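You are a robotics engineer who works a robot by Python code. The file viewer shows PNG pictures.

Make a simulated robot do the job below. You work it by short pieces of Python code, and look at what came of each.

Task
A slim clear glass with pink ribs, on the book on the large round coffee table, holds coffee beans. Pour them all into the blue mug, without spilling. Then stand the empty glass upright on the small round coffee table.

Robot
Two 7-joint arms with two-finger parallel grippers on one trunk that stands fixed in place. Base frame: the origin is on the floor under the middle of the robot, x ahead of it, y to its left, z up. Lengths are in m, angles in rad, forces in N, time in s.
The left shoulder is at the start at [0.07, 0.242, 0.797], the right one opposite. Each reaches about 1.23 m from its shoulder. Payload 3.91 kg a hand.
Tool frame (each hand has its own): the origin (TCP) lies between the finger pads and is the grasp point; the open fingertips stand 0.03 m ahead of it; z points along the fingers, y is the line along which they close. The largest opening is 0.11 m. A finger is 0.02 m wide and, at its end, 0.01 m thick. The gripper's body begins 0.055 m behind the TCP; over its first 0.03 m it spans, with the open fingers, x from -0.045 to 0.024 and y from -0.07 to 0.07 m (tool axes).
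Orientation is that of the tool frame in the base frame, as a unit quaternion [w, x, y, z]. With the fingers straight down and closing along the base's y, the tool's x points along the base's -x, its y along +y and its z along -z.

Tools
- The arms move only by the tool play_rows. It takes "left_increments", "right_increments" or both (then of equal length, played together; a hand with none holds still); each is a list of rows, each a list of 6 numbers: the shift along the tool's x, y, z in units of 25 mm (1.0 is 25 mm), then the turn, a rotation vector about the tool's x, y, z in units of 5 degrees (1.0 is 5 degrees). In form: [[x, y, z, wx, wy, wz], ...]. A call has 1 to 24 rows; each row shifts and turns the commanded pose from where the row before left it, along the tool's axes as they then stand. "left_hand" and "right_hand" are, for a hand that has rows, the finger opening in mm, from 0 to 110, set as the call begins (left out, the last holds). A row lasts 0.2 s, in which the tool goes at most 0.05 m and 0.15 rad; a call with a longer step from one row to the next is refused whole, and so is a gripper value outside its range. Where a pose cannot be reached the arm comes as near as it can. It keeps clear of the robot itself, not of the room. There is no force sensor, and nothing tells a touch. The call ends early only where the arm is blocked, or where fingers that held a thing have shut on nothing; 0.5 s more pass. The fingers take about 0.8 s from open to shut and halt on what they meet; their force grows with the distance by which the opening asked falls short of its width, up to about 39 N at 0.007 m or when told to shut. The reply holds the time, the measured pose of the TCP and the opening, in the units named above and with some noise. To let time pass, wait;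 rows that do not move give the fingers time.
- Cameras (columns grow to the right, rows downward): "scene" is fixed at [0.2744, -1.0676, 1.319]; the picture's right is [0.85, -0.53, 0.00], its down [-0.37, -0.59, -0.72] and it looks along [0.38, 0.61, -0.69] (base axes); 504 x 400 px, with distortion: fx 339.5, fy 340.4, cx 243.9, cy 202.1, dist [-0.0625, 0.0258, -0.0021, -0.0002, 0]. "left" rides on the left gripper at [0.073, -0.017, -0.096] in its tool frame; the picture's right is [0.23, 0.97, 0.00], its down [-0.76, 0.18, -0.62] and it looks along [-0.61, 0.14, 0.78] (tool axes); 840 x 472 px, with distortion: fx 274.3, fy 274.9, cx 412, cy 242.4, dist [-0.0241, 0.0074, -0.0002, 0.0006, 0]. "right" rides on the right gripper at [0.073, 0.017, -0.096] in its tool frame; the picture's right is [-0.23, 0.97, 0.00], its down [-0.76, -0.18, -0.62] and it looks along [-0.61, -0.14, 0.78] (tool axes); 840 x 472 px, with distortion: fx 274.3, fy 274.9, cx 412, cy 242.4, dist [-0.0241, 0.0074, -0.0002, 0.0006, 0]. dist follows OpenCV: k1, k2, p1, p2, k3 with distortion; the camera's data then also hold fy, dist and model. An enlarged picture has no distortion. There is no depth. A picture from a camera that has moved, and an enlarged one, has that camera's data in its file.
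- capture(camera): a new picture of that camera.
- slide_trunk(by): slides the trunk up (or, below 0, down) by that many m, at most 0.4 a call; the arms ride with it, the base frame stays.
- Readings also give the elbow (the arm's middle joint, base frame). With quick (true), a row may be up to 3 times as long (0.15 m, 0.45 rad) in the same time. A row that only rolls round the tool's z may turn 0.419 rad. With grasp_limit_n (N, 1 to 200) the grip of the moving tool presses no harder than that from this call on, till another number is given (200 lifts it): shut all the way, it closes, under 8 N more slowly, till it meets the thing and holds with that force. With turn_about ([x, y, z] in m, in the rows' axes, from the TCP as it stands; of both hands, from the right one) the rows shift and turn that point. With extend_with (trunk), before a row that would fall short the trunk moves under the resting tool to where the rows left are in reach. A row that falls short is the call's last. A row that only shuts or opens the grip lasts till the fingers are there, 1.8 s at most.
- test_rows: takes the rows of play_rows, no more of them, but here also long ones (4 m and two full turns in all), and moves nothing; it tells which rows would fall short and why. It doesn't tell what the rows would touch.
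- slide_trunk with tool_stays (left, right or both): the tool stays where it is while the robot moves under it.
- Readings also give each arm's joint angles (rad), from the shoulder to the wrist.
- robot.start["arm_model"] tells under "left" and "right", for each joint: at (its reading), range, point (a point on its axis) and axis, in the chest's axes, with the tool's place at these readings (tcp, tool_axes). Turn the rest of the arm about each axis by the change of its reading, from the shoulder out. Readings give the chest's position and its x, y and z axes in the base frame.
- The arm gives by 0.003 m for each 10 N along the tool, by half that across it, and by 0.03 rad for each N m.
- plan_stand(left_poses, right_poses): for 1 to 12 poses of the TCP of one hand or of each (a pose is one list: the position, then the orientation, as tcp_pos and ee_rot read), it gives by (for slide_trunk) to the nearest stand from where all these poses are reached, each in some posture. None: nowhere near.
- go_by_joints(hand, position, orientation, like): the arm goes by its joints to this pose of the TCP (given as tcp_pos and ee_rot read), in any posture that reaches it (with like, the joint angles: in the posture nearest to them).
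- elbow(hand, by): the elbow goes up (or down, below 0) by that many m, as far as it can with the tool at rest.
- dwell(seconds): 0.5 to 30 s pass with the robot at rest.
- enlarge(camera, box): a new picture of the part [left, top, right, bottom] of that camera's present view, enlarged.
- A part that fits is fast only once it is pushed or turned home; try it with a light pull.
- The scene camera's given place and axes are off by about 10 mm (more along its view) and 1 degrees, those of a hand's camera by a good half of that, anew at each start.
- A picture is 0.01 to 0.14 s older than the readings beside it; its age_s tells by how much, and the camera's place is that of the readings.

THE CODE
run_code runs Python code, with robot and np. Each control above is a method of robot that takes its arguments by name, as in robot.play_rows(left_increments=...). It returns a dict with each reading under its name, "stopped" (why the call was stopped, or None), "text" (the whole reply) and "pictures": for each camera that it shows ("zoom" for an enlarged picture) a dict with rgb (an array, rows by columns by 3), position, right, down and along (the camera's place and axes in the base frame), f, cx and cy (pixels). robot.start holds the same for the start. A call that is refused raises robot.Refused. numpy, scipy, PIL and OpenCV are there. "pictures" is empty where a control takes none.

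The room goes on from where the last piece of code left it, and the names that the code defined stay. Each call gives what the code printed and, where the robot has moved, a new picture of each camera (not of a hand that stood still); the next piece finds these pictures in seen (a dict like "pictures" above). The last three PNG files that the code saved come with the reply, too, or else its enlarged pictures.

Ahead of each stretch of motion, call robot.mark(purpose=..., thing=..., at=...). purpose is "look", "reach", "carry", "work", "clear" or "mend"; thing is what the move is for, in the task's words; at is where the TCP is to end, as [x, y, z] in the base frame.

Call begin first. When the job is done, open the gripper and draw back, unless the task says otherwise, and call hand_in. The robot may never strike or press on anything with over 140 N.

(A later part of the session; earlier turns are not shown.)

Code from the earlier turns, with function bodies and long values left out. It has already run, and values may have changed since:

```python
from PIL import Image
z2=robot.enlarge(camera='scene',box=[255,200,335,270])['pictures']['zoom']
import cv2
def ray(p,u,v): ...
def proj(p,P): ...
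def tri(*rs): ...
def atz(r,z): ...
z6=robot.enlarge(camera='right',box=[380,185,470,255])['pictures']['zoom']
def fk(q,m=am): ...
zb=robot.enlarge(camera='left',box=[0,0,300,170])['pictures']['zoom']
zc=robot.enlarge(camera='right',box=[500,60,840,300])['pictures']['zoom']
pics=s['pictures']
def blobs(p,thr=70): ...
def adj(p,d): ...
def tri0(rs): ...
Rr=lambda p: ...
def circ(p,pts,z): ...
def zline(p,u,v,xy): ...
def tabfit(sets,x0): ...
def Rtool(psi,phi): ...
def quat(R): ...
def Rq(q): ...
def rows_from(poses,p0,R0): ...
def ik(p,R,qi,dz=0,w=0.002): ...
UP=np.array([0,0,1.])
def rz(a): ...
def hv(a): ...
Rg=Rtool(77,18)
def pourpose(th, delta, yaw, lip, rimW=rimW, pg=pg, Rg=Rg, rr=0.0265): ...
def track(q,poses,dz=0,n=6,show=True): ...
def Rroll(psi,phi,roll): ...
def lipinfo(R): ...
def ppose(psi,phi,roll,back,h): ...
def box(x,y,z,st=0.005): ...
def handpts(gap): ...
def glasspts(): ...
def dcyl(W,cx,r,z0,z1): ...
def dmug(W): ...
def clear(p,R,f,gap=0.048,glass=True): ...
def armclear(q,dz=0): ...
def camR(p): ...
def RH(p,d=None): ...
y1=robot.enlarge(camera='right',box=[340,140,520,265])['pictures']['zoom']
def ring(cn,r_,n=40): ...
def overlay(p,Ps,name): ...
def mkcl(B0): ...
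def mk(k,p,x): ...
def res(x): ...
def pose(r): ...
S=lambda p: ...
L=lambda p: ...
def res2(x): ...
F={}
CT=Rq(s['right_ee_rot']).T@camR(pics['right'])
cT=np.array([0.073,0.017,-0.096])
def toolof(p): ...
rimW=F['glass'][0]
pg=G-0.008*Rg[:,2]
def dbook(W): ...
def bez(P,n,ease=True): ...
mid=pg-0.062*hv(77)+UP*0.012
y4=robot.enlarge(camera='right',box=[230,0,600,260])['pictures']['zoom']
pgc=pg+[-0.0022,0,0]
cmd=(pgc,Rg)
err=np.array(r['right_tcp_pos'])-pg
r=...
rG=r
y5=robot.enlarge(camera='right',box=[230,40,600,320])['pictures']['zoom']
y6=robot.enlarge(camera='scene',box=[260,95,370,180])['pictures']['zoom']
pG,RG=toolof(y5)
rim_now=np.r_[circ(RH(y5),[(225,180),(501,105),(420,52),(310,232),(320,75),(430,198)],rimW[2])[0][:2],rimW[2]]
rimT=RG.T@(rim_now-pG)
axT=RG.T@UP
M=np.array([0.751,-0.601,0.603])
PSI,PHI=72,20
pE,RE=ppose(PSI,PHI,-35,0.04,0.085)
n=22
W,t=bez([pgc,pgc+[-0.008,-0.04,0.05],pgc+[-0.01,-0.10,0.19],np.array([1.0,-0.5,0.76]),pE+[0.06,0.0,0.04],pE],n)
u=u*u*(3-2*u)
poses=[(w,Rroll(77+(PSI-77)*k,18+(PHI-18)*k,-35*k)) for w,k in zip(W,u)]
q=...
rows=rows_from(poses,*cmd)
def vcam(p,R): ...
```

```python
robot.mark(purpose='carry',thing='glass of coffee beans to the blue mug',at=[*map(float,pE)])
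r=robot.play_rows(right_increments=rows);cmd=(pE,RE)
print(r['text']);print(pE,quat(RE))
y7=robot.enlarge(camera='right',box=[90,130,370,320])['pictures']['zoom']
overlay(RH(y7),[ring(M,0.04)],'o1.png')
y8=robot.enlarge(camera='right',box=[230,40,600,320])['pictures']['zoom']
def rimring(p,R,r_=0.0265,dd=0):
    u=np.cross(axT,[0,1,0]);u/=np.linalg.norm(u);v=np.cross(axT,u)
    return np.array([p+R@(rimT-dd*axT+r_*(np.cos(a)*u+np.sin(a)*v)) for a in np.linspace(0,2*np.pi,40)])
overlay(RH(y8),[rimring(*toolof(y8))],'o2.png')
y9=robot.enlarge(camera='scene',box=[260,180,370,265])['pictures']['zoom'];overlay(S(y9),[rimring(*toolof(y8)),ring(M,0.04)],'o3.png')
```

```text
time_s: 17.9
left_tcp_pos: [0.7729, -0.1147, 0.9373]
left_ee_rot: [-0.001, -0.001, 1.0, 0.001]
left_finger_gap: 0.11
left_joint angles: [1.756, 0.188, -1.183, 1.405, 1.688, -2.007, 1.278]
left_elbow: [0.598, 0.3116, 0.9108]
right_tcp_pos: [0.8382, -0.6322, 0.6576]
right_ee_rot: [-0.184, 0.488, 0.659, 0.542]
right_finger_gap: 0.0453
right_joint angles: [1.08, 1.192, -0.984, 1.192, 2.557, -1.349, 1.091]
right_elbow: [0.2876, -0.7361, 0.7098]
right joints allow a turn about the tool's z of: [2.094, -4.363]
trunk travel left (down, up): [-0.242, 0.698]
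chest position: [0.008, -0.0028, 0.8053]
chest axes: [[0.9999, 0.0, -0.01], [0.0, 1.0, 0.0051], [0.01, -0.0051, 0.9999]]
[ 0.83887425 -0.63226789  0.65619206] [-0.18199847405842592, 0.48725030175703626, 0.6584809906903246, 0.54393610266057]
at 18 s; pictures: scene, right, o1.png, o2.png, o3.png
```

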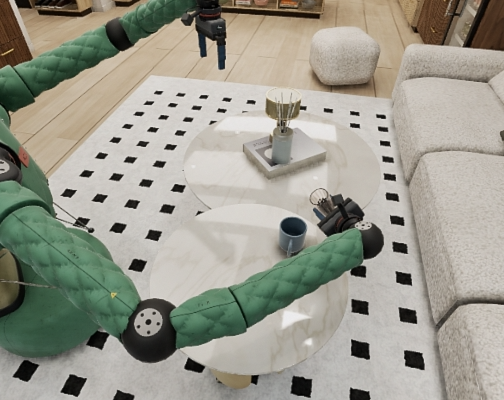

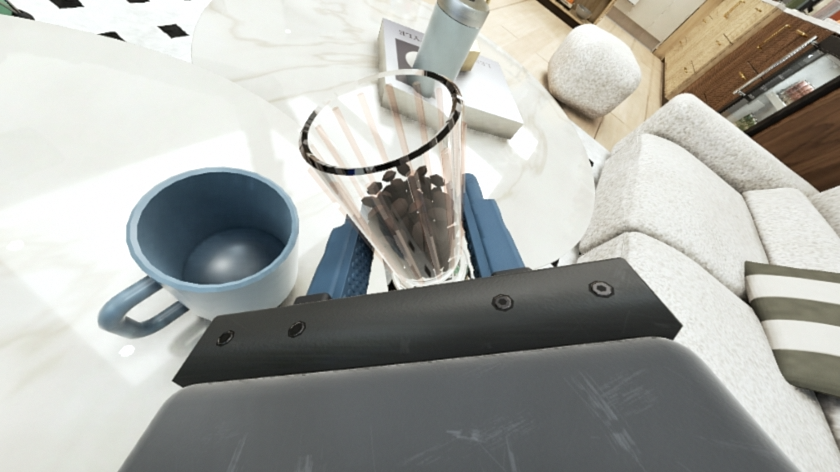

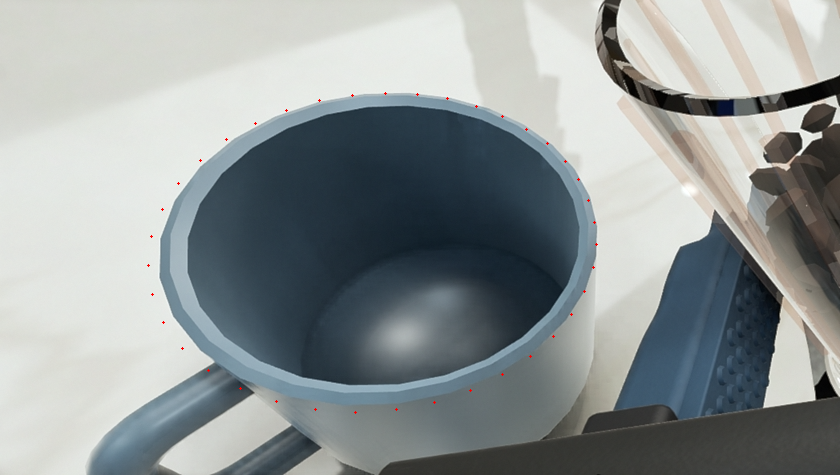

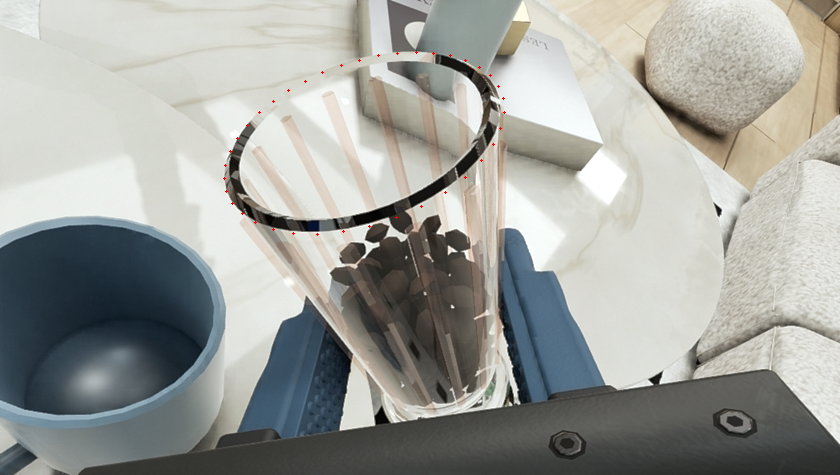

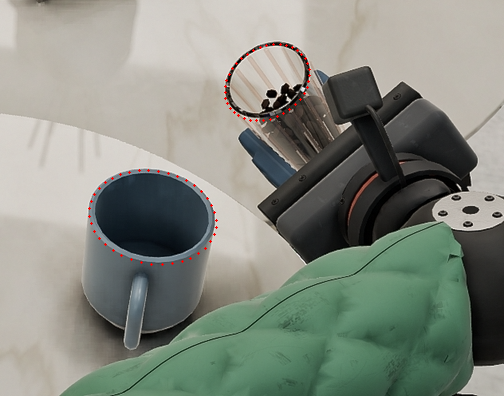

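```python
mp=[(160,260),(175,200),(215,153),(295,108),(390,94),(500,115),(575,170),(597,235),(575,310),(500,372),(400,403),(300,400),(215,365)]
for z in (0.596,0.598,0.600,0.602,0.604): print(z,circ(RH(y7),mp,z),circ(S(y9),[(88,212),(213,222),(148,170),(150,264)],z))
def dmug(W):
    rr=np.linalg.norm(W[:,:2]-M[:2],axis=1);dr=np.maximum(np.abs(rr-0.038)-0.002,0);dz=np.maximum(W[:,2]-M[2],0)
    return min(np.hypot(dr,dz).min(),*[dcyl(W,M+hv(223)*k,0.007,0.52,M[2]-0.008) for k in(0.045,0.055,0.066)])
M=np.array([0.7505,-0.5985,0.601])
def pour(ro):
    return ppose(PSI,PHI,-ro,np.interp(ro,[35,50,65,80,110,145],[0.04,0.026,0.018,0.016,0.015,0.016]),np.interp(ro,[35,45,55,65,80,97,110,125,145],[0.087,0.062,0.042,0.027,0.0135,0.007,0.004,0.002,0.002]))
for ro in (35,45,55,65,72,80,88,97,110,125,135,145):
    p,R=pour(ro);print(ro,round(lipinfo(R)[0]),p.round(3),clear(p,R,dmug))
```

```text
0.596 (array([ 0.75  , -0.5964,  0.0413]), np.float64(0.0004)) (array([ 0.7545, -0.5958,  0.0401]), np.float64(0.0003))
0.598 (array([ 0.7505, -0.5976,  0.0408]), np.float64(0.0004)) (array([ 0.7532, -0.5971,  0.04  ]), np.float64(0.0003))
0.6 (array([ 0.751 , -0.5987,  0.0402]), np.float64(0.0004)) (array([ 0.7519, -0.5984,  0.0399]), np.float64(0.0003))
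0.602 (array([ 0.7516, -0.5999,  0.0397]), np.float64(0.0004)) (array([ 0.7506, -0.5997,  0.0398]), np.float64(0.0003))
0.604 (array([ 0.7521, -0.6011,  0.0392]), np.float64(0.0004)) (array([ 0.7493, -0.601 ,  0.0397]), np.float64(0.0003))
35 33 [ 0.838 -0.63   0.656] {'fing': 36, 'body': 55, 'cam': 111, 'glass': 52}
45 43 [ 0.835 -0.625  0.64 ] {'fing': 22, 'body': 41, 'cam': 90, 'glass': 37}
55 52 [ 0.832 -0.62   0.63 ] {'fing': 12, 'body': 30, 'cam': 75, 'glass': 24}
65 61 [ 0.829 -0.616  0.625] {'fing': 12, 'body': 28, 'cam': 64, 'glass': 14}
72 68 [ 0.828 -0.613  0.626] {'fing': 15, 'body': 29, 'cam': 60, 'glass': 11}
80 75 [ 0.827 -0.61   0.627] {'fing': 18, 'body': 30, 'cam': 54, 'glass': 7}
88 82 [ 0.825 -0.607  0.632] {'fing': 21, 'body': 32, 'cam': 51, 'glass': 7}
97 90 [ 0.822 -0.603  0.637] {'fing': 23, 'body': 33, 'cam': 45, 'glass': 7}
110 102 [ 0.814 -0.598  0.644] {'fing': 24, 'body': 35, 'cam': 33, 'glass': 8}
125 114 [ 0.805 -0.592  0.653] {'fing': 28, 'body': 39, 'cam': 24, 'glass': 10}
135 122 [ 0.797 -0.588  0.658] {'fing': 32, 'body': 43, 'cam': 22, 'glass': 12}
145 129 [ 0.788 -0.584  0.662] {'fing': 37, 'body': 47, 'cam': 22, 'glass': 13}
at 18 s; pictures: none, as the robot has not moved
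```

```python
M=np.array([0.7513,-0.5992,0.601])
ros=[38,43,49,55,60,65,69,73,76,79,81.5,84,86,88]
poses=[pour(a) for a in ros]
robot.mark(purpose='work',thing='pour the coffee beans into the blue mug',at=[*map(float,pour(138)[0])])
r=robot.play_rows(right_increments=rows_from(poses,*cmd));cmd=poses[-1]
print(r['stopped'],r['right_tcp_pos'],cmd[0],r['right_ee_rot'],np.round(quat(cmd[1]),3),r['right_finger_gap'],r['right_elbow'])
def look():
    ya=robot.enlarge(camera='right',box=[100,0,560,320])['pictures']['zoom'];overlay(RH(ya),[rimring(*toolof(ya)),ring(M,0.04)],'o1.png')
    yb=robot.enlarge(camera='scene',box=[262,195,342,262])['pictures']['zoom'];Image.fromarray(yb['rgb']).save('o2.png')
look()
```

```text
None [0.825, -0.608, 0.632] [ 0.82574981 -0.60779649  0.63169681] [0.08, 0.144, 0.805, 0.569] [0.08  0.142 0.807 0.568] 0.0453 [0.2666, -0.7321, 0.6879]
at 21 s; pictures: scene, right, o1.png, o2.png
```

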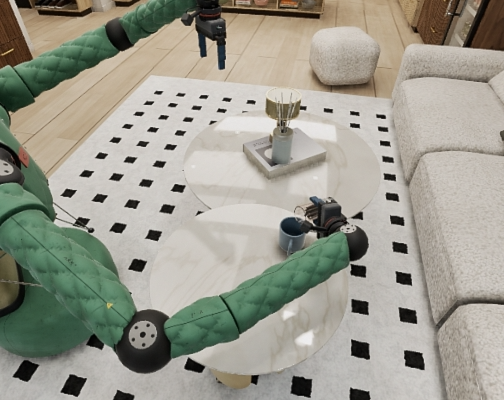

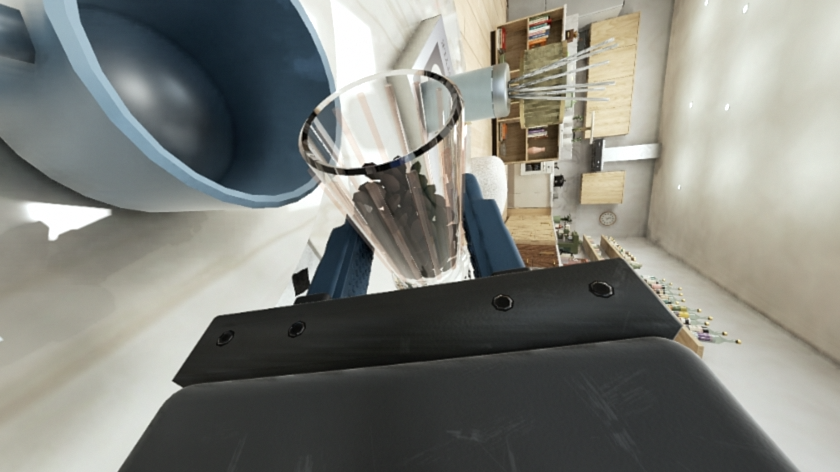

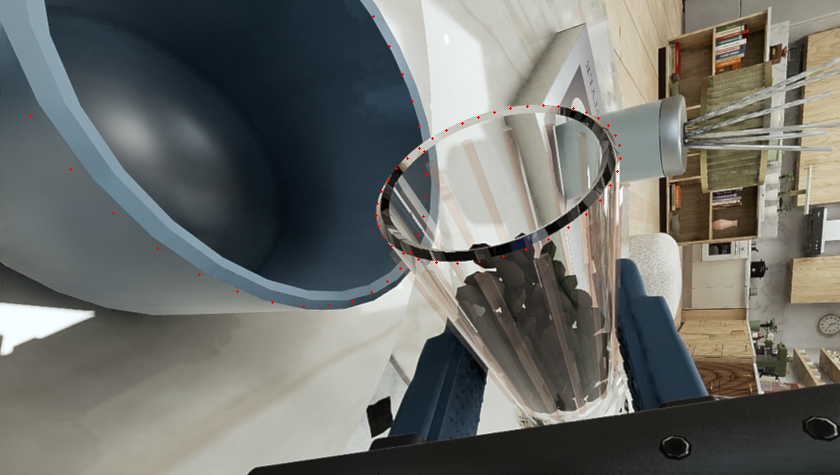

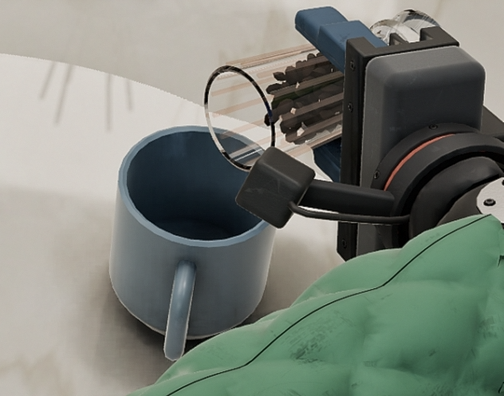

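```python
pR=seen['right']
mp2=[(42,0),(65,52),(110,120),(150,158),(200,192),(250,207),(295,203),(322,180),(341,125),(327,55),(299,0)]
for z in (0.599,0.601,0.603,0.605,0.607): print(z,circ(RH(pR),mp2,z))
pt,Rt=toolof(pR);print(pt,pt+lipinfo(Rt)[2],lipinfo(Rt)[:2])
ya=robot.enlarge(camera='right',box=[280,60,520,300])['pictures']['zoom'];Image.fromarray(ya['rgb']).save('o1.png')
yb=robot.enlarge(camera='scene',box=[275,195,335,245])['pictures']['zoom'];overlay(S(yb),[rimring(pt,Rt),ring(M,0.04)],'o2.png')
```

```text
0.599 (array([ 0.7539, -0.5948,  0.0427]), np.float64(0.0007))
0.601 (array([ 0.7533, -0.5965,  0.0417]), np.float64(0.0007))
0.603 (array([ 0.7528, -0.5982,  0.0407]), np.float64(0.0007))
0.605 (array([ 0.7522, -0.5999,  0.0397]), np.float64(0.0007))
0.607 (array([ 0.7516, -0.6016,  0.0387]), np.float64(0.0007))
[ 0.82746687 -0.60738394  0.63224262] [ 0.76872046 -0.59892383  0.61219183] (np.float64(82.01560082481613), array([-0.99942585,  0.03388179,  0.        ]))
at 21 s; pictures: o1.png, o2.png
```

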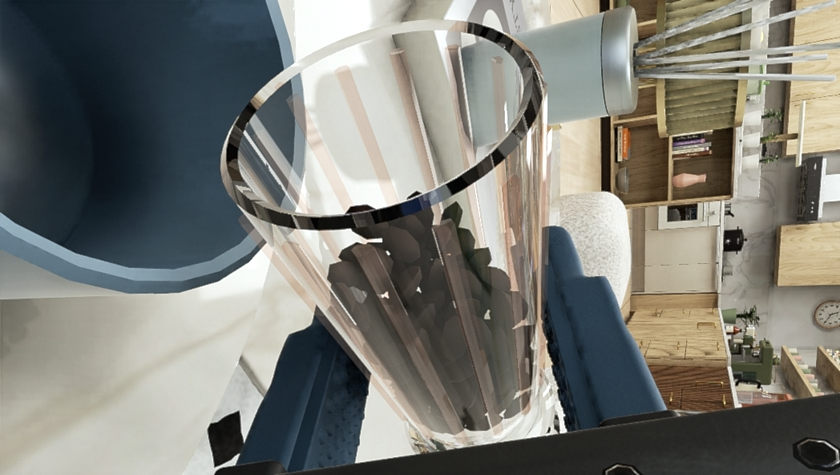

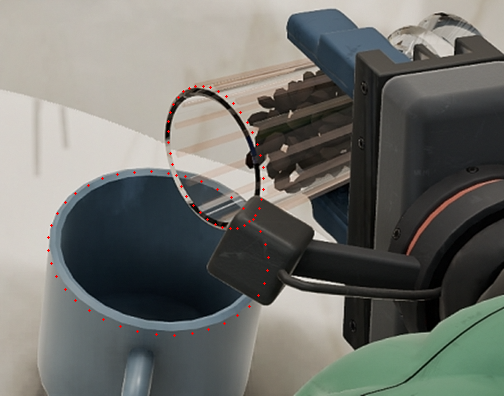

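```python
z2b=robot.enlarge(camera='scene',box=[255,200,335,270])['pictures']['zoom']
a=z2['rgb'].mean(2);b=z2b['rgb'].mean(2)
Image.fromarray(np.stack([a,b,b],2).astype(np.uint8)).resize((1008,792)).save('o1.png')
print({k:z2b[k] for k in('f','cx','cy')},{k:yb[k] for k in('f','cx','cy')})
for z in (0.601,0.603,0.605): print(z,circ(S(yb),[(50,243),(155,168),(165,330),(80,300),(85,185),(240,310)],z),circ(S(z2),[(163,145),(321,153),(240,92),(243,208)],z))
```

```text
{'f': 1907.9, 'cx': -37.3, 'cy': 11.5} {'f': 2673.1, 'cx': -231.4, 'cy': 55.7}
0.601 (array([ 0.7527, -0.5982,  0.0398]), np.float64(0.0004)) (array([ 0.7529, -0.5985,  0.0401]), np.float64(0.0002))
0.603 (array([ 0.7514, -0.5995,  0.0397]), np.float64(0.0004)) (array([ 0.7516, -0.5998,  0.04  ]), np.float64(0.0002))
0.605 (array([ 0.7501, -0.6008,  0.0396]), np.float64(0.0003)) (array([ 0.7503, -0.6011,  0.0399]), np.float64(0.0002))
at 21 s; pictures: o1.png
```

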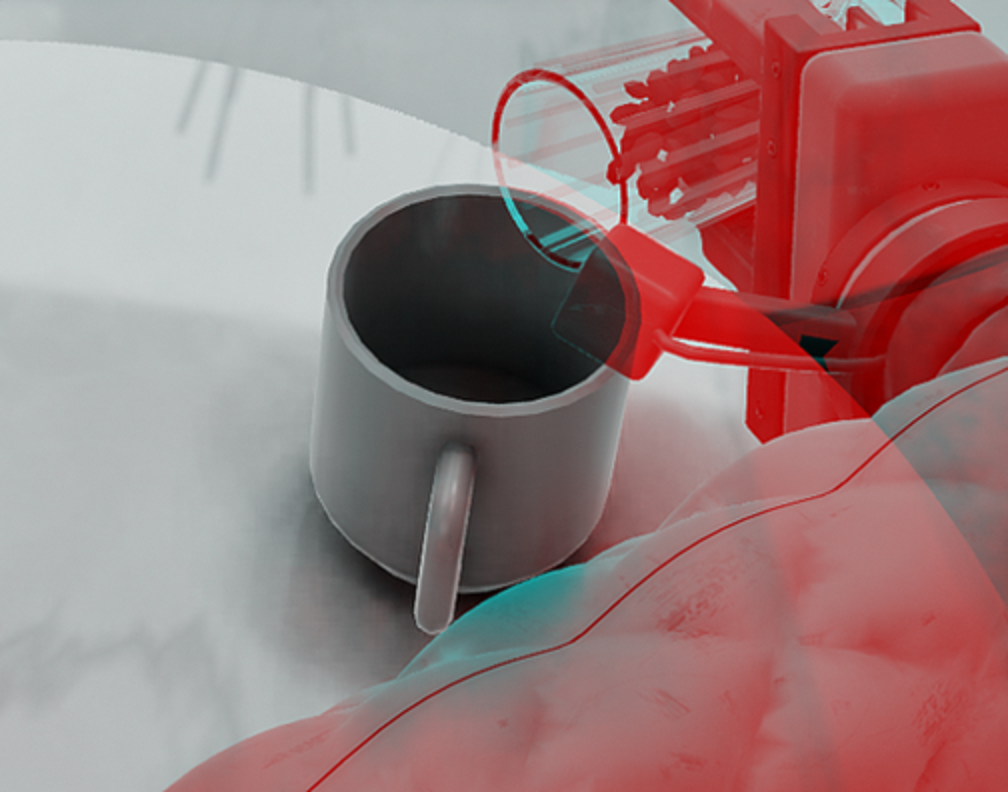

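```python
M=np.array([0.7515,-0.5997,0.603])
def pour(ro):
    return ppose(PSI,PHI,-ro,np.interp(ro,[35,50,65,80,88,97,110,145],[0.04,0.026,0.018,0.016,0.016,0.018,0.0195,0.020]),np.interp(ro,[35,45,55,65,80,88,97,110,125,145],[0.087,0.062,0.042,0.027,0.0135,0.0088,0.0062,0.0035,0.001,0.0]))
poses=[pour(a) for a in np.arange(89.5,113,1.5)]
print([clear(*pour(a),dmug) for a in (90,100,112,125,140)])
r=robot.play_rows(right_increments=rows_from(poses,*cmd));cmd=poses[-1]
print(r['stopped'],r['right_tcp_pos'],cmd[0],r['right_ee_rot'],np.round(quat(cmd[1]),3),r['right_finger_gap'],r['right_elbow'])
look()
```

```text
[{'fing': 22, 'body': 32, 'cam': 49, 'glass': 6}, {'fing': 26, 'body': 35, 'cam': 41, 'glass': 6}, {'fing': 29, 'body': 37, 'cam': 31, 'glass': 6}, {'fing': 31, 'body': 40, 'cam': 23, 'glass': 7}, {'fing': 35, 'body': 44, 'cam': 20, 'glass': 9}]
None [0.8187, -0.598, 0.6487] [ 0.81876003 -0.59759586  0.64714188] [0.195, -0.027, 0.818, 0.54] [ 0.196 -0.029  0.819  0.539] 0.0453 [0.259, -0.7373, 0.6806]
at 25 s; pictures: scene, right, o1.png, o2.png
```

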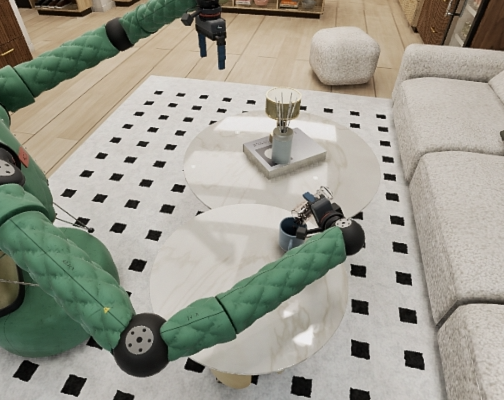

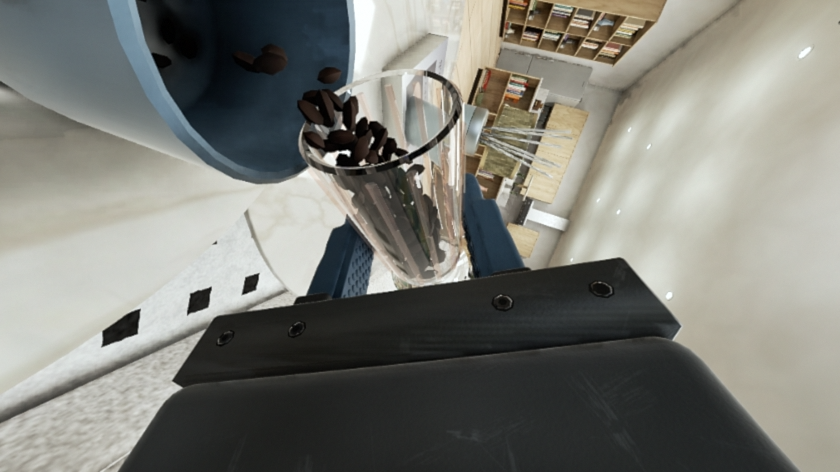

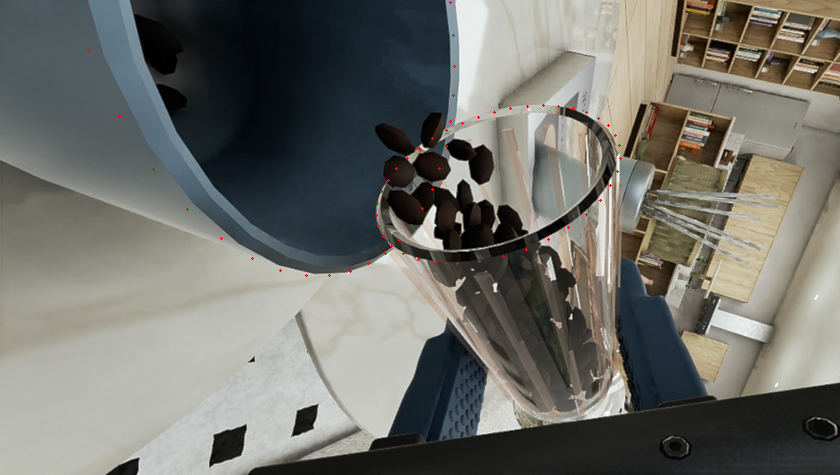

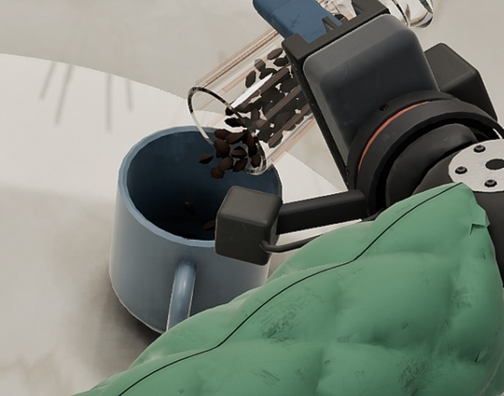

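```python
ros=112+np.cumsum(np.r_[[0.7]*8,[1.0]*6,[1.6]*4,[2.0]*4,[1.2,0.8]])
poses=[pour(a) for a in ros];print(ros[-1])
r=robot.play_rows(right_increments=rows_from(poses,*cmd));cmd=poses[-1]
print(r['stopped'],r['right_tcp_pos'],cmd[0],r['right_ee_rot'],np.round(quat(cmd[1]),3),r['right_finger_gap'],r['right_elbow'],r['right_joint angles'])
look()
```

```text
140.0
None [0.7972, -0.5858, 0.6616] [ 0.7972328  -0.58561514  0.66038299] [0.319, -0.227, 0.787, 0.476] [ 0.321 -0.226  0.787  0.476] 0.0453 [0.237, -0.7416, 0.6808] [0.819, 1.23, -0.684, 1.408, 2.475, -1.271, -0.634]
at 32 s; pictures: scene, right, o1.png, o2.png
```

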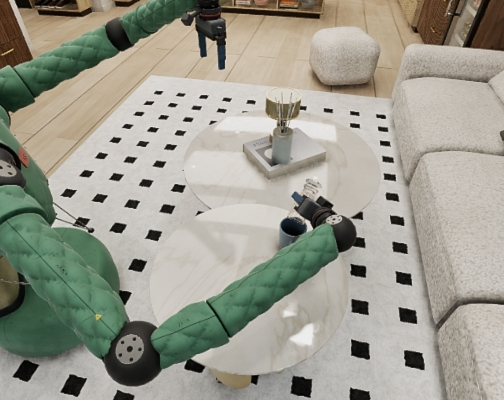

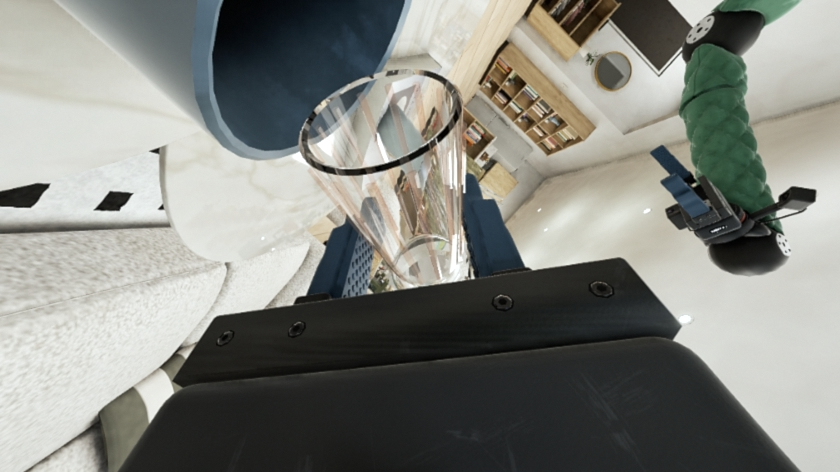

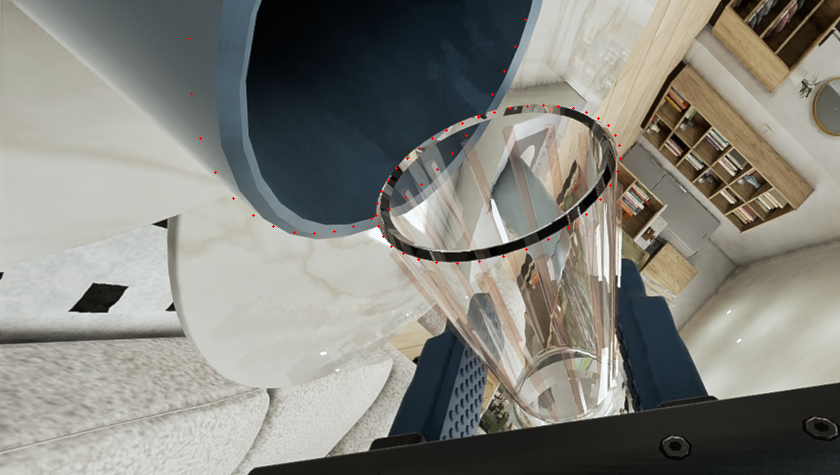

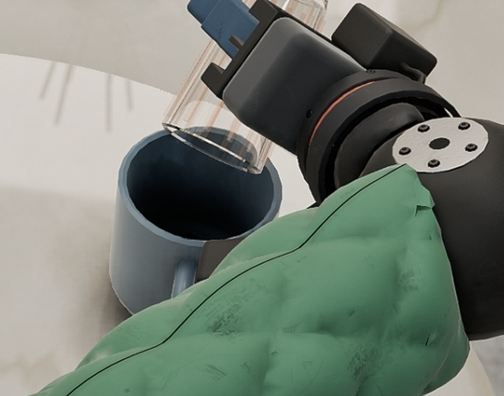

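```python
def ortho(p,z,x0,x1,y0,y1,st=0.001):
    xs=np.arange(x0,x1,st);ys=np.arange(y0,y1,st);Xg,Yg=np.meshgrid(xs,ys)
    uv=proj(p,np.stack([Xg.ravel(),Yg.ravel(),np.full(Xg.size,z)],1)).astype(np.float32)
    im=p['rgb'].astype(np.float32);f=(im[...,0]-im[...,2])/(im.mean(2)+1)
    o=cv2.remap(f,uv[:,0].reshape(Xg.shape),uv[:,1].reshape(Xg.shape),cv2.INTER_LINEAR)
    return cv2.GaussianBlur(o,(0,0),2)-cv2.GaussianBlur(o,(0,0),10)
zs=robot.enlarge(camera='scene',box=[150,200,290,310])['pictures']['zoom']
def ncc(a,b): a=a-a.mean();b=b-b.mean();return (a*b).sum()/np.sqrt((a*a).sum()*(b*b).sum())
Z=np.arange(0.500,0.535,0.002)
for nm,pa,pb,bx in (('scene0/right0',S(pics['scene']),RH(pics['right']),(0.52,0.72,-0.82,-0.68)),('scenez/right0',S(zs),RH(pics['right']),(0.48,0.66,-0.54,-0.40)),('left/right',L(zb),RH(pics['right']),(0.68,0.78,-0.53,-0.44)),('z2/right0',S(z2),RH(pics['right']),(0.73,0.80,-0.74,-0.68))):
    sc=np.array([ncc(ortho(pa,z,*bx),ortho(pb,z,*bx)) for z in Z]);print(nm,Z[sc.argmax()].round(3),sc.round(2))
print('small',tabfit([(S(z2),[(0,20),(200,54),(385,160),(503,305)]),(L(zb),[(0,75),(110,141),(300,211),(420,226),(505,217),(640,141),(723,0)]),(RH(zc),[(237,0),(249,90),(243,155)]),(RH(z6),[(0,387),(200,432),(590,389)]),(RH(pics['right']),[(265,100),(302,0)]),(RH(y8),[(0,28),(130,68),(190,110)])],[0.6,-0.6,0.5,0.25]))
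for z in (0.512,0.516,0.52): print(z,np.linalg.norm(atz(ray(S(z2),245,294),z)[:2]-M[:2]),np.linalg.norm(atz(ray(RH(z6),425,95),z)[:2]-M[:2]),np.linalg.norm(atz(ray(L(zb),293,15),z)[:2]-M[:2]))
qn=np.array(r['right_joint angles'])
for xy,psi in (((0.66,-0.73),72),((0.66,-0.73),80),((0.70,-0.75),75),((0.62,-0.66),85),((0.63,-0.56),85)):
    print(xy,psi);q=track(qn,[(np.array([0.78,-0.62,0.72]),Rroll(72,20,-90)),(np.array([*xy,0.68]),Rtool(psi,18)),(np.array([*xy,0.585]),Rtool(psi,18)),(np.array([*xy,0.64])-0.08*hv(psi),Rtool(psi,18))]);print(armclear(q))
```

```text
scene0/right0 0.52 [0.06 0.09 0.12 0.16 0.19 0.23 0.26 0.29 0.31 0.33 0.33 0.33 0.32 0.29
 0.27 0.23 0.2  0.17]
scenez/right0 0.524 [0.02 0.04 0.06 0.09 0.12 0.15 0.18 0.21 0.24 0.26 0.28 0.3  0.3  0.28
 0.26 0.23 0.2  0.16]
left/right 0.504 [ 0.17  0.19  0.19  0.18  0.15  0.11  0.05  0.   -0.04 -0.06 -0.07 -0.08
 -0.06 -0.04  0.01  0.07  0.12  0.17]
z2/right0 0.522 [0.25 0.25 0.25 0.26 0.29 0.32 0.35 0.38 0.41 0.44 0.45 0.45 0.44 0.4
 0.35 0.3  0.23 0.15]
small (array([ 0.5923, -0.6131,  0.5166,  0.2807]), np.float64(0.0094))
0.512 0.02460149009235313 0.02607073290785704 0.028014358501742317
0.516 0.027269054998227495 0.028364423569018922 0.029772454845151564
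0.52 0.03003379392432634 0.030658124470842558 0.03180740685911238
(0.66, -0.73) 72
[ 0.78 -0.62  0.72] [ 0.96  1.29 -0.79  1.37  2.54 -1.33  0.26] 0.0 elb [ 0.23 -0.75  0.72] wr [ 0.72 -0.79  0.78]
[ 0.66 -0.73  0.68] [ 0.87  1.54 -0.96  1.38  2.83 -1.4   1.53] 0.0 elb [ 0.12 -0.78  0.78] wr [ 0.6  -0.9   0.74]
[ 0.66  -0.73   0.585] [ 0.74  1.5  -0.97  1.34  2.86 -1.37  1.39] 0.0 elb [ 0.13 -0.78  0.76] wr [ 0.6  -0.9   0.64]
[ 0.635 -0.806  0.64 ] [ 0.78  1.52 -0.93  1.2   2.85 -1.54  1.42] 0.0 elb [ 0.12 -0.78  0.77] wr [ 0.58 -0.98  0.7 ]
[302 144 767]
(0.66, -0.73) 80
[ 0.78 -0.62  0.72] [ 0.96  1.29 -0.79  1.37  2.54 -1.33  0.26] 0.0 elb [ 0.23 -0.75  0.72] wr [ 0.72 -0.79  0.78]
[ 0.66 -0.73  0.68] [ 0.93  1.48 -0.97  1.31  2.79 -1.57  1.52] 0.0 elb [ 0.15 -0.78  0.77] wr [ 0.63 -0.91  0.74]
[ 0.66  -0.73   0.585] [ 0.84  1.45 -1.03  1.27  2.8  -1.53  1.37] 0.0 elb [ 0.16 -0.78  0.74] wr [ 0.63 -0.91  0.64]
[ 0.646 -0.809  0.64 ] [ 0.91  1.44 -0.99  1.09  2.77 -1.72  1.42] 0.0 elb [ 0.16 -0.77  0.75] wr [ 0.61 -0.99  0.7 ]
[298 146 758]
(0.7, -0.75) 75
[ 0.78 -0.62  0.72] [ 0.96  1.29 -0.79  1.37  2.54 -1.33  0.26] 0.0 elb [ 0.23 -0.75  0.72] wr [ 0.72 -0.79  0.78]
[ 0.7  -0.75  0.68] [ 0.98  1.41 -0.97  1.21  2.74 -1.54  1.56] 0.0 elb [ 0.18 -0.77  0.75] wr [ 0.65 -0.92  0.74]
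[ 0.7   -0.75   0.585] [ 0.88  1.38 -1.02  1.16  2.77 -1.51  1.42] 0.0 elb [ 0.19 -0.77  0.73] wr [ 0.65 -0.92  0.64]
[ 0.679 -0.827  0.64 ] [ 0.96  1.38 -0.98  0.99  2.73 -1.69  1.46] 0.0 elb [ 0.19 -0.77  0.74] wr [ 0.63 -1.    0.7 ]
[303 146 764]
(0.62, -0.66) 85
[ 0.78 -0.62  0.72] [ 0.96  1.29 -0.79  1.37  2.54 -1.33  0.26] 0.0 elb [ 0.23 -0.75  0.72] wr [ 0.72 -0.79  0.78]
[ 0.62 -0.66  0.68] [ 0.87  1.56 -0.97  1.53  2.83 -1.49  1.49] 0.0 elb [ 0.11 -0.78  0.79] wr [ 0.6  -0.84  0.74]
[ 0.62  -0.66   0.585] [ 0.79  1.53 -1.04  1.49  2.83 -1.45  1.34] 0.0 elb [ 0.12 -0.78  0.77] wr [ 0.6  -0.84  0.64]
[ 0.613 -0.74   0.64 ] [ 0.84  1.53 -1.    1.33  2.82 -1.63  1.38] 0.0 elb [ 0.12 -0.78  0.78] wr [ 0.6  -0.92  0.7 ]
[244 127 707]
(0.63, -0.56) 85
[ 0.78 -0.62  0.72] [ 0.96  1.29 -0.79  1.37  2.54 -1.33  0.26] 0.0 elb [ 0.23 -0.75  0.72] wr [ 0.72 -0.79  0.78]
[ 0.63 -0.56  0.68] [ 0.88  1.55 -0.98  1.71  2.81 -1.31  1.56] 0.0 elb [ 0.12 -0.78  0.78] wr [ 0.61 -0.74  0.74]
[ 0.63  -0.56   0.585] [ 0.8   1.51 -1.05  1.67  2.81 -1.27  1.41] 0.0 elb [ 0.13 -0.78  0.76] wr [ 0.61 -0.74  0.64]
[ 0.623 -0.64   0.64 ] [ 0.84  1.55 -1.01  1.55  2.83 -1.44  1.44] 0.0 elb [ 0.12 -0.78  0.78] wr [ 0.61 -0.82  0.7 ]
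[157 125 617]
at 32 s; pictures: 080_zoom.png
```

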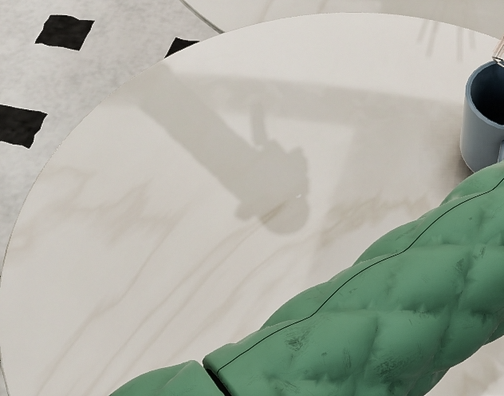

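```python
zT=0.520;pS=np.array([0.61,-0.65,zT+0.0687]);PS=86
RS=rz(PS-77)@Rg
hov=pS+UP*0.02;pa=cmd[0]
n=20
W,t=bez([pa,pa+[0.015,-0.005,0.075],np.array([0.76,-0.63,0.76]),hov+[0.0,0,0.17],hov+UP*0.07,hov],n)
k=np.clip(np.arange(1,n+1)/14,0,1);u=0.5*k+0.5*k*k*(3-2*k)
k2=np.clip((np.arange(1,n+1)-4)/14,0,1);u2=k2*k2*(3-2*k2)
# a row with a shift may turn 8.5 degrees at most, so spread the roll over more rows
n=24
W,t=bez([pa,pa+[0.015,-0.005,0.075],np.array([0.77,-0.63,0.75]),hov+[0.0,0,0.16],hov+UP*0.07,hov],n)
st=np.r_[3,5.5,[8.0]*15,6,3.5,2];st=st*140/st.sum();ro=140-np.cumsum(np.r_[st,np.zeros(n-len(st))])
k2=np.clip((np.arange(1,n+1)-4)/17,0,1);u2=k2*k2*(3-2*k2)
poses=[(w,Rroll(PSI+(PS-PSI)*k,PHI+(18-PHI)*k,-a)) for w,k,a in zip(W,u2,ro)]
q=qn
for i,(p,R) in enumerate(poses):
    q,e=ik(p,R,q)
    if i<3 or i%2: print(p.round(3),round(ro[i]),q.round(2),armclear(q),clear(p,R,lambda W:min(dmug(W),W[:,2].min()-zT)))
rows=rows_from(poses,*cmd);print(np.linalg.norm(np.array(rows)[:,:3],axis=1).max(),np.linalg.norm(np.array(rows)[:,3:],axis=1).max())
print(robot.test_rows(right_increments=rows_from(poses[:-1]+[(pS,RS)],*cmd))['text'])
```

```text
[ 0.798 -0.586  0.666] 137 [ 0.84  1.22 -0.7   1.38  2.47 -1.28 -0.57] [106  98 494] {'fing': 38, 'body': 47, 'cam': 25, 'glass': 15}
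[ 0.799 -0.587  0.674] 132 [ 0.86  1.22 -0.71  1.38  2.47 -1.29 -0.47] [113 103 495] {'fing': 41, 'body': 50, 'cam': 35, 'glass': 24}
[ 0.8   -0.589  0.683] 124 [ 0.89  1.23 -0.73  1.38  2.48 -1.29 -0.32] [121 110 496] {'fing': 45, 'body': 51, 'cam': 52, 'glass': 37}
[ 0.798 -0.591  0.693] 116 [ 0.91  1.23 -0.75  1.38  2.49 -1.29 -0.18] [130 117 499] {'fing': 50, 'body': 55, 'cam': 72, 'glass': 51}
[ 0.79  -0.599  0.712] 100 [ 0.95  1.26 -0.78  1.38  2.52 -1.31  0.1 ] [150 132 510] {'fing': 64, 'body': 71, 'cam': 117, 'glass': 80}
[ 0.769 -0.61   0.728] 84 [ 0.98  1.3  -0.81  1.4   2.57 -1.34  0.36] [170 151 528] {'fing': 80, 'body': 93, 'cam': 147, 'glass': 93}
[ 0.736 -0.621  0.736] 68 [ 0.97  1.37 -0.84  1.44  2.63 -1.37  0.6 ] [188 170 553] {'fing': 90, 'body': 102, 'cam': 169, 'glass': 84}
[ 0.697 -0.632  0.735] 52 [ 0.95  1.44 -0.87  1.48  2.71 -1.4   0.82] [197 189 579] {'fing': 94, 'body': 105, 'cam': 185, 'glass': 72}
[ 0.661 -0.641  0.723] 36 [ 0.92  1.51 -0.9   1.52  2.77 -1.43  1.02] [200 205 603] {'fing': 109, 'body': 121, 'cam': 193, 'glass': 62}
[ 0.633 -0.646  0.701] 20 [ 0.89  1.56 -0.94  1.55  2.82 -1.45  1.21] [195 187 619] {'fing': 100, 'body': 116, 'cam': 186, 'glass': 53}
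[ 0.618 -0.649  0.673] 6 [ 0.85  1.57 -0.97  1.56  2.84 -1.46  1.38] [183 158 628] {'fing': 76, 'body': 92, 'cam': 156, 'glass': 53}
[ 0.611 -0.65   0.645] 0 [ 0.83  1.57 -1.    1.55  2.84 -1.47  1.42] [171 130 630] {'fing': 59, 'body': 80, 'cam': 130, 'glass': 58}
[ 0.61  -0.65   0.622] 0 [ 0.81  1.56 -1.02  1.54  2.84 -1.46  1.38] [162 107 631] {'fing': 49, 'body': 74, 'cam': 114, 'glass': 35}
[ 0.61  -0.65   0.609] 0 [ 0.8   1.55 -1.03  1.54  2.84 -1.45  1.36] [157  93 632] {'fing': 46, 'body': 63, 'cam': 104, 'glass': 21}
0.8178851296564912 1.600000000000002
every row is in reach
at 32 s; pictures: scene
```

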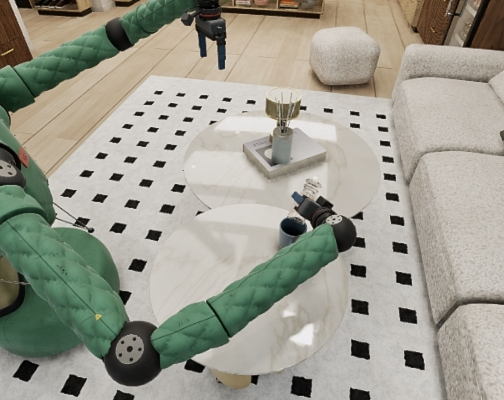

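```python
robot.mark(purpose='carry',thing='empty glass to the small round coffee table',at=[*map(float,pS)])
r=robot.play_rows(right_increments=rows);cmd=poses[-1]
print(r['stopped'],r['right_tcp_pos'],cmd[0],r['right_ee_rot'],np.round(quat(cmd[1]),3),r['right_finger_gap'],r['right_elbow'],r['right_joint angles'])
w1=robot.enlarge(camera='right',box=[230,40,600,320])['pictures']['zoom'];overlay(RH(w1),[rimring(*toolof(w1))],'o1.png')
w2=robot.enlarge(camera='scene',box=[225,205,325,290])['pictures']['zoom'];overlay(S(w2),[rimring(*toolof(w1))],'o2.png')
w3=robot.enlarge(camera='scene',box=[140,190,370,380])['pictures']['zoom'];Image.fromarray(w3['rgb']).save('o3.png')
```

```text
None [0.6096, -0.65, 0.6082] [ 0.61   -0.65    0.6087] [-0.401, 0.592, 0.55, 0.432] [-0.401  0.592  0.552  0.43 ] 0.0453 [0.1064, -0.783, 0.7887] [0.777, 1.571, -1.018, 1.557, 2.852, -1.438, 1.349]
at 37 s; pictures: scene, right, o1.png, o2.png, o3.png
```

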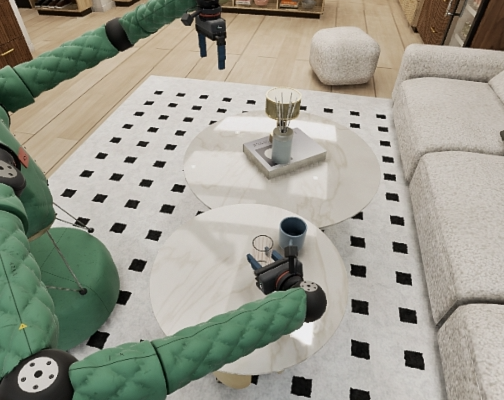

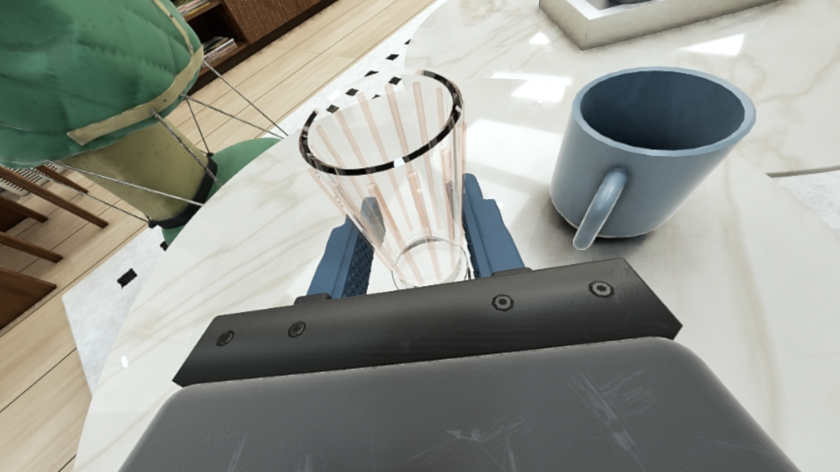

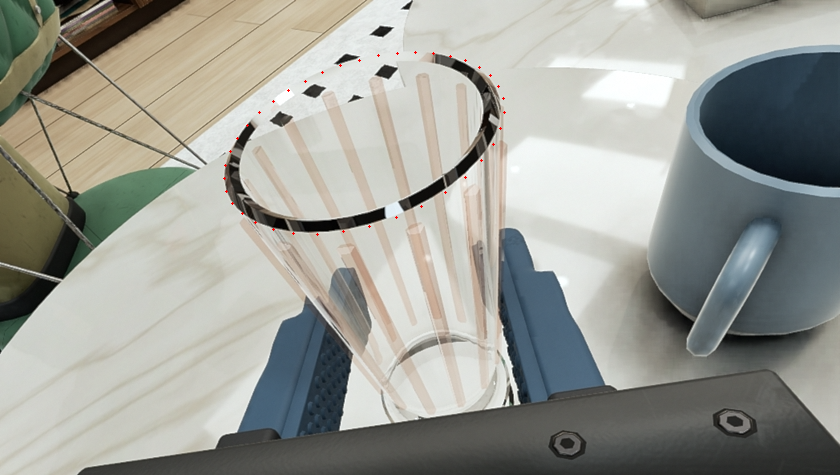

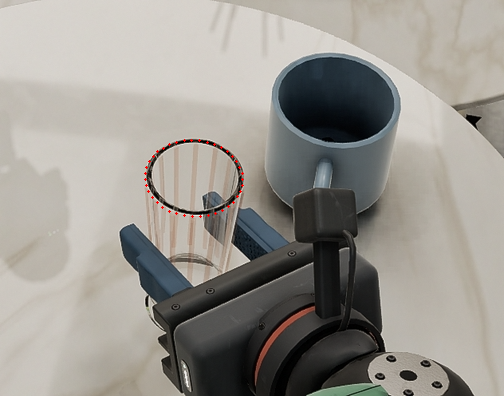

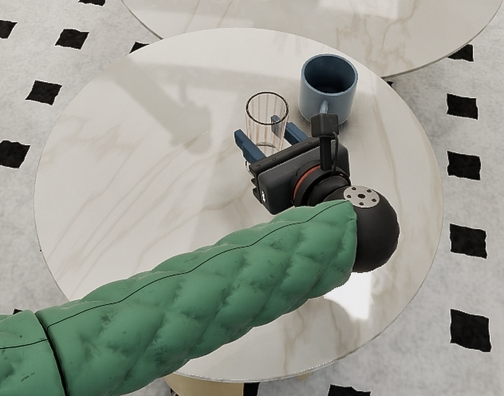

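```python
w4=robot.enlarge(camera='right',box=[120,150,340,320])['pictures']['zoom']
w5=robot.enlarge(camera='scene',box=[170,215,270,295])['pictures']['zoom']
print([atz(ray(RH(seen['right']),u,v),0.52).round(3) for u,v in[(190,300),(290,285),(310,215),(220,210)]])
bx=(0.47,0.555,-0.635,-0.56)
Z=np.arange(0.508,0.533,0.001)
for nm,pa_,pb in (('w4/scene',RH(w4),S(w5)),('w4/right0',RH(w4),RH(pics['right']))):
    sc=np.array([ncc(ortho(pa_,z,*bx),ortho(pb,z,*bx)) for z in Z]);print(nm,Z[sc.argmax()].round(3),sc.round(2))
w6=robot.enlarge(camera='right',box=[520,50,780,260])['pictures']['zoom'];overlay(RH(w6),[ring(M,0.04),ring([*M[:2],0.52],0.031)],'o1.png')
w7=robot.enlarge(camera='scene',box=[272,212,314,245])['pictures']['zoom']
Image.fromarray((255*(w7['rgb']/255.)**0.45).astype(np.uint8)).resize((1008,792)).save('o2.png')
```

```text
[array([ 0.385, -0.601,  0.52 ]), array([ 0.487, -0.609,  0.52 ]), array([ 0.499, -0.533,  0.52 ]), array([ 0.383, -0.49 ,  0.52 ])]
w4/scene 0.523 [0.09 0.09 0.09 0.08 0.08 0.08 0.08 0.09 0.09 0.1  0.11 0.12 0.13 0.14
 0.15 0.16 0.15 0.15 0.15 0.14 0.13 0.13 0.13 0.13 0.13 0.13]
w4/right0 0.524 [-0.07 -0.08 -0.1  -0.11 -0.12 -0.13 -0.13 -0.12 -0.11 -0.1  -0.08 -0.06
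 -0.04 -0.03 -0.02 -0.01 -0.01 -0.02 -0.02 -0.03 -0.04 -0.04 -0.05 -0.06
 -0.06 -0.07]
at 37 s; pictures: o1.png, o2.png
```

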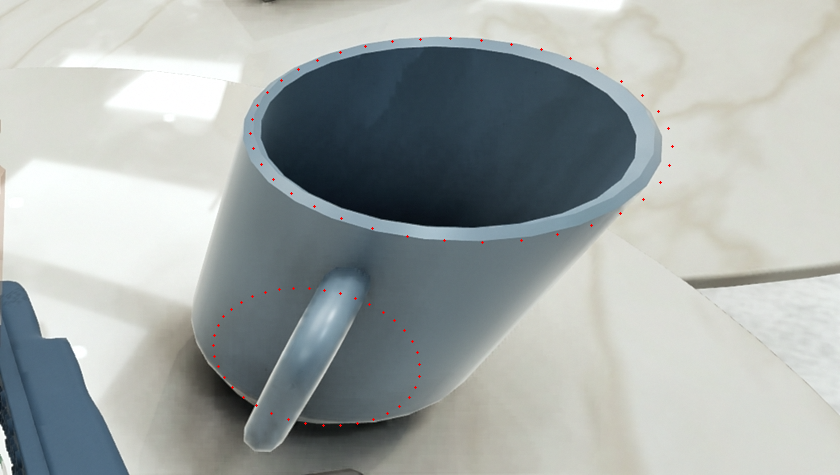

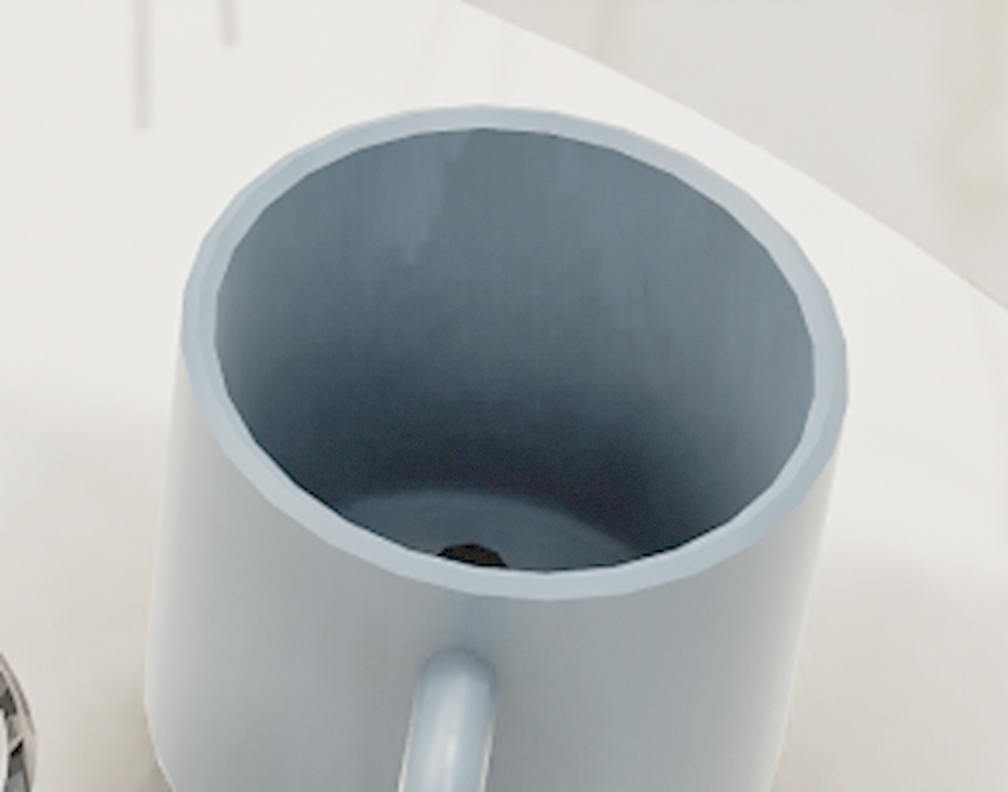

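```python
bx=(0.385,0.485,-0.605,-0.525)
for nm,pa_,pb in (('w4/scene',RH(w4),S(w5)),('w4/zs',RH(w4),S(zs)),('w4/right0',RH(w4),RH(pics['right']))):
    sc=np.array([ncc(ortho(pa_,z,*bx),ortho(pb,z,*bx)) for z in Z]);print(nm,Z[sc.argmax()].round(3),sc.round(2))
print('small',tabfit([(S(w3),[(34,205),(444,220),(230,28),(120,57),(380,77)]),(RH(w1),[(0,352),(92,248),(197,168),(560,68),(683,78)]),(RH(w6),[(0,68),(242,82),(692,288),(838,410)]),(RH(zc),[(237,0),(249,90),(243,155)]),(RH(z6),[(0,387),(200,432),(590,389)]),(RH(pics['right']),[(265,100)])],[0.6,-0.6,0.5,0.25]))
for z in (0.601,0.603,0.605): print(z,circ(RH(w6),[(244,125),(662,148),(440,37),(460,241),(310,58),(580,65),(320,212),(600,218)],z))
```

```text
w4/scene 0.518 [ 0.01  0.05  0.12  0.18  0.24  0.3   0.36  0.41  0.45  0.47  0.47  0.46
  0.41  0.35  0.28  0.21  0.14  0.07  0.02 -0.02 -0.07 -0.12 -0.16 -0.2
 -0.22 -0.24]
w4/zs 0.517 [ 0.06  0.16  0.27  0.4   0.53  0.65  0.77  0.87  0.94  0.97  0.95  0.9
  0.8   0.68  0.54  0.39  0.25  0.11 -0.01 -0.12 -0.2  -0.28 -0.33 -0.35
 -0.36 -0.36]
w4/right0 0.52 [-0.28 -0.34 -0.4  -0.43 -0.42 -0.36 -0.23 -0.03  0.22  0.49  0.74  0.9
  0.94  0.86  0.67  0.42  0.15 -0.08 -0.25 -0.34 -0.37 -0.35 -0.29 -0.23
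 -0.18 -0.14]
small (array([ 0.5905, -0.6141,  0.518 ,  0.2797]), np.float64(0.0036))
0.601 (array([ 0.7526, -0.5963,  0.0409]), np.float64(0.0005))
0.603 (array([ 0.7502, -0.5987,  0.0402]), np.float64(0.0005))
0.605 (array([ 0.7478, -0.601 ,  0.0395]), np.float64(0.0005))
at 37 s; pictures: none, as the robot has not moved
```

```python
print(tri(ray(RH(y1),523,38),ray(RH(y4),516,176),ray(RH(y5),526,131)))
pS=np.array([0.61,-0.65,0.5855])
robot.mark(purpose='carry',thing='empty glass to the small round coffee table',at=[*map(float,pS)])
poses=[(np.array([0.61,-0.65,z]),RS) for z in (0.603,0.596,0.591,0.5885,0.587,0.5855)]
r=robot.play_rows(right_increments=rows_from(poses,*cmd));cmd=poses[-1]
print(r['stopped'],r['right_tcp_pos'],cmd[0],r['right_ee_rot'],np.round(quat(cmd[1]),3),r['right_finger_gap'],r['right_elbow'],r['right_joint angles'])
w8=robot.enlarge(camera='right',box=[230,40,600,320])['pictures']['zoom'];print(toolof(w8)[0])
a=w1['rgb'].mean(2);b=w8['rgb'].mean(2)
Image.fromarray(np.stack([a,b,b],2).astype(np.uint8)).save('o1.png')
w9=robot.enlarge(camera='scene',box=[238,230,298,282])['pictures']['zoom'];Image.fromarray(w9['rgb']).resize((1008,792)).save('o2.png')
print(proj(L(pics['left']),[0.61,-0.645,0.52]))
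```

```text
(array([ 1.213 , -0.0561,  0.4958]), [0.0002, 0.0009, 0.001])
None [0.6092, -0.6481, 0.5875] [ 0.61   -0.65    0.5855] [-0.4, 0.592, 0.551, 0.432] [-0.401  0.592  0.552  0.43 ] 0.0453 [0.1096, -0.7806, 0.7811] [0.757, 1.557, -1.03, 1.545, 2.848, -1.429, 1.318]
[ 0.60899648 -0.64917156  0.58626404]
[[ -93.85320917 -272.06309054]]
at 39 s; pictures: scene, right, o1.png, o2.png
```

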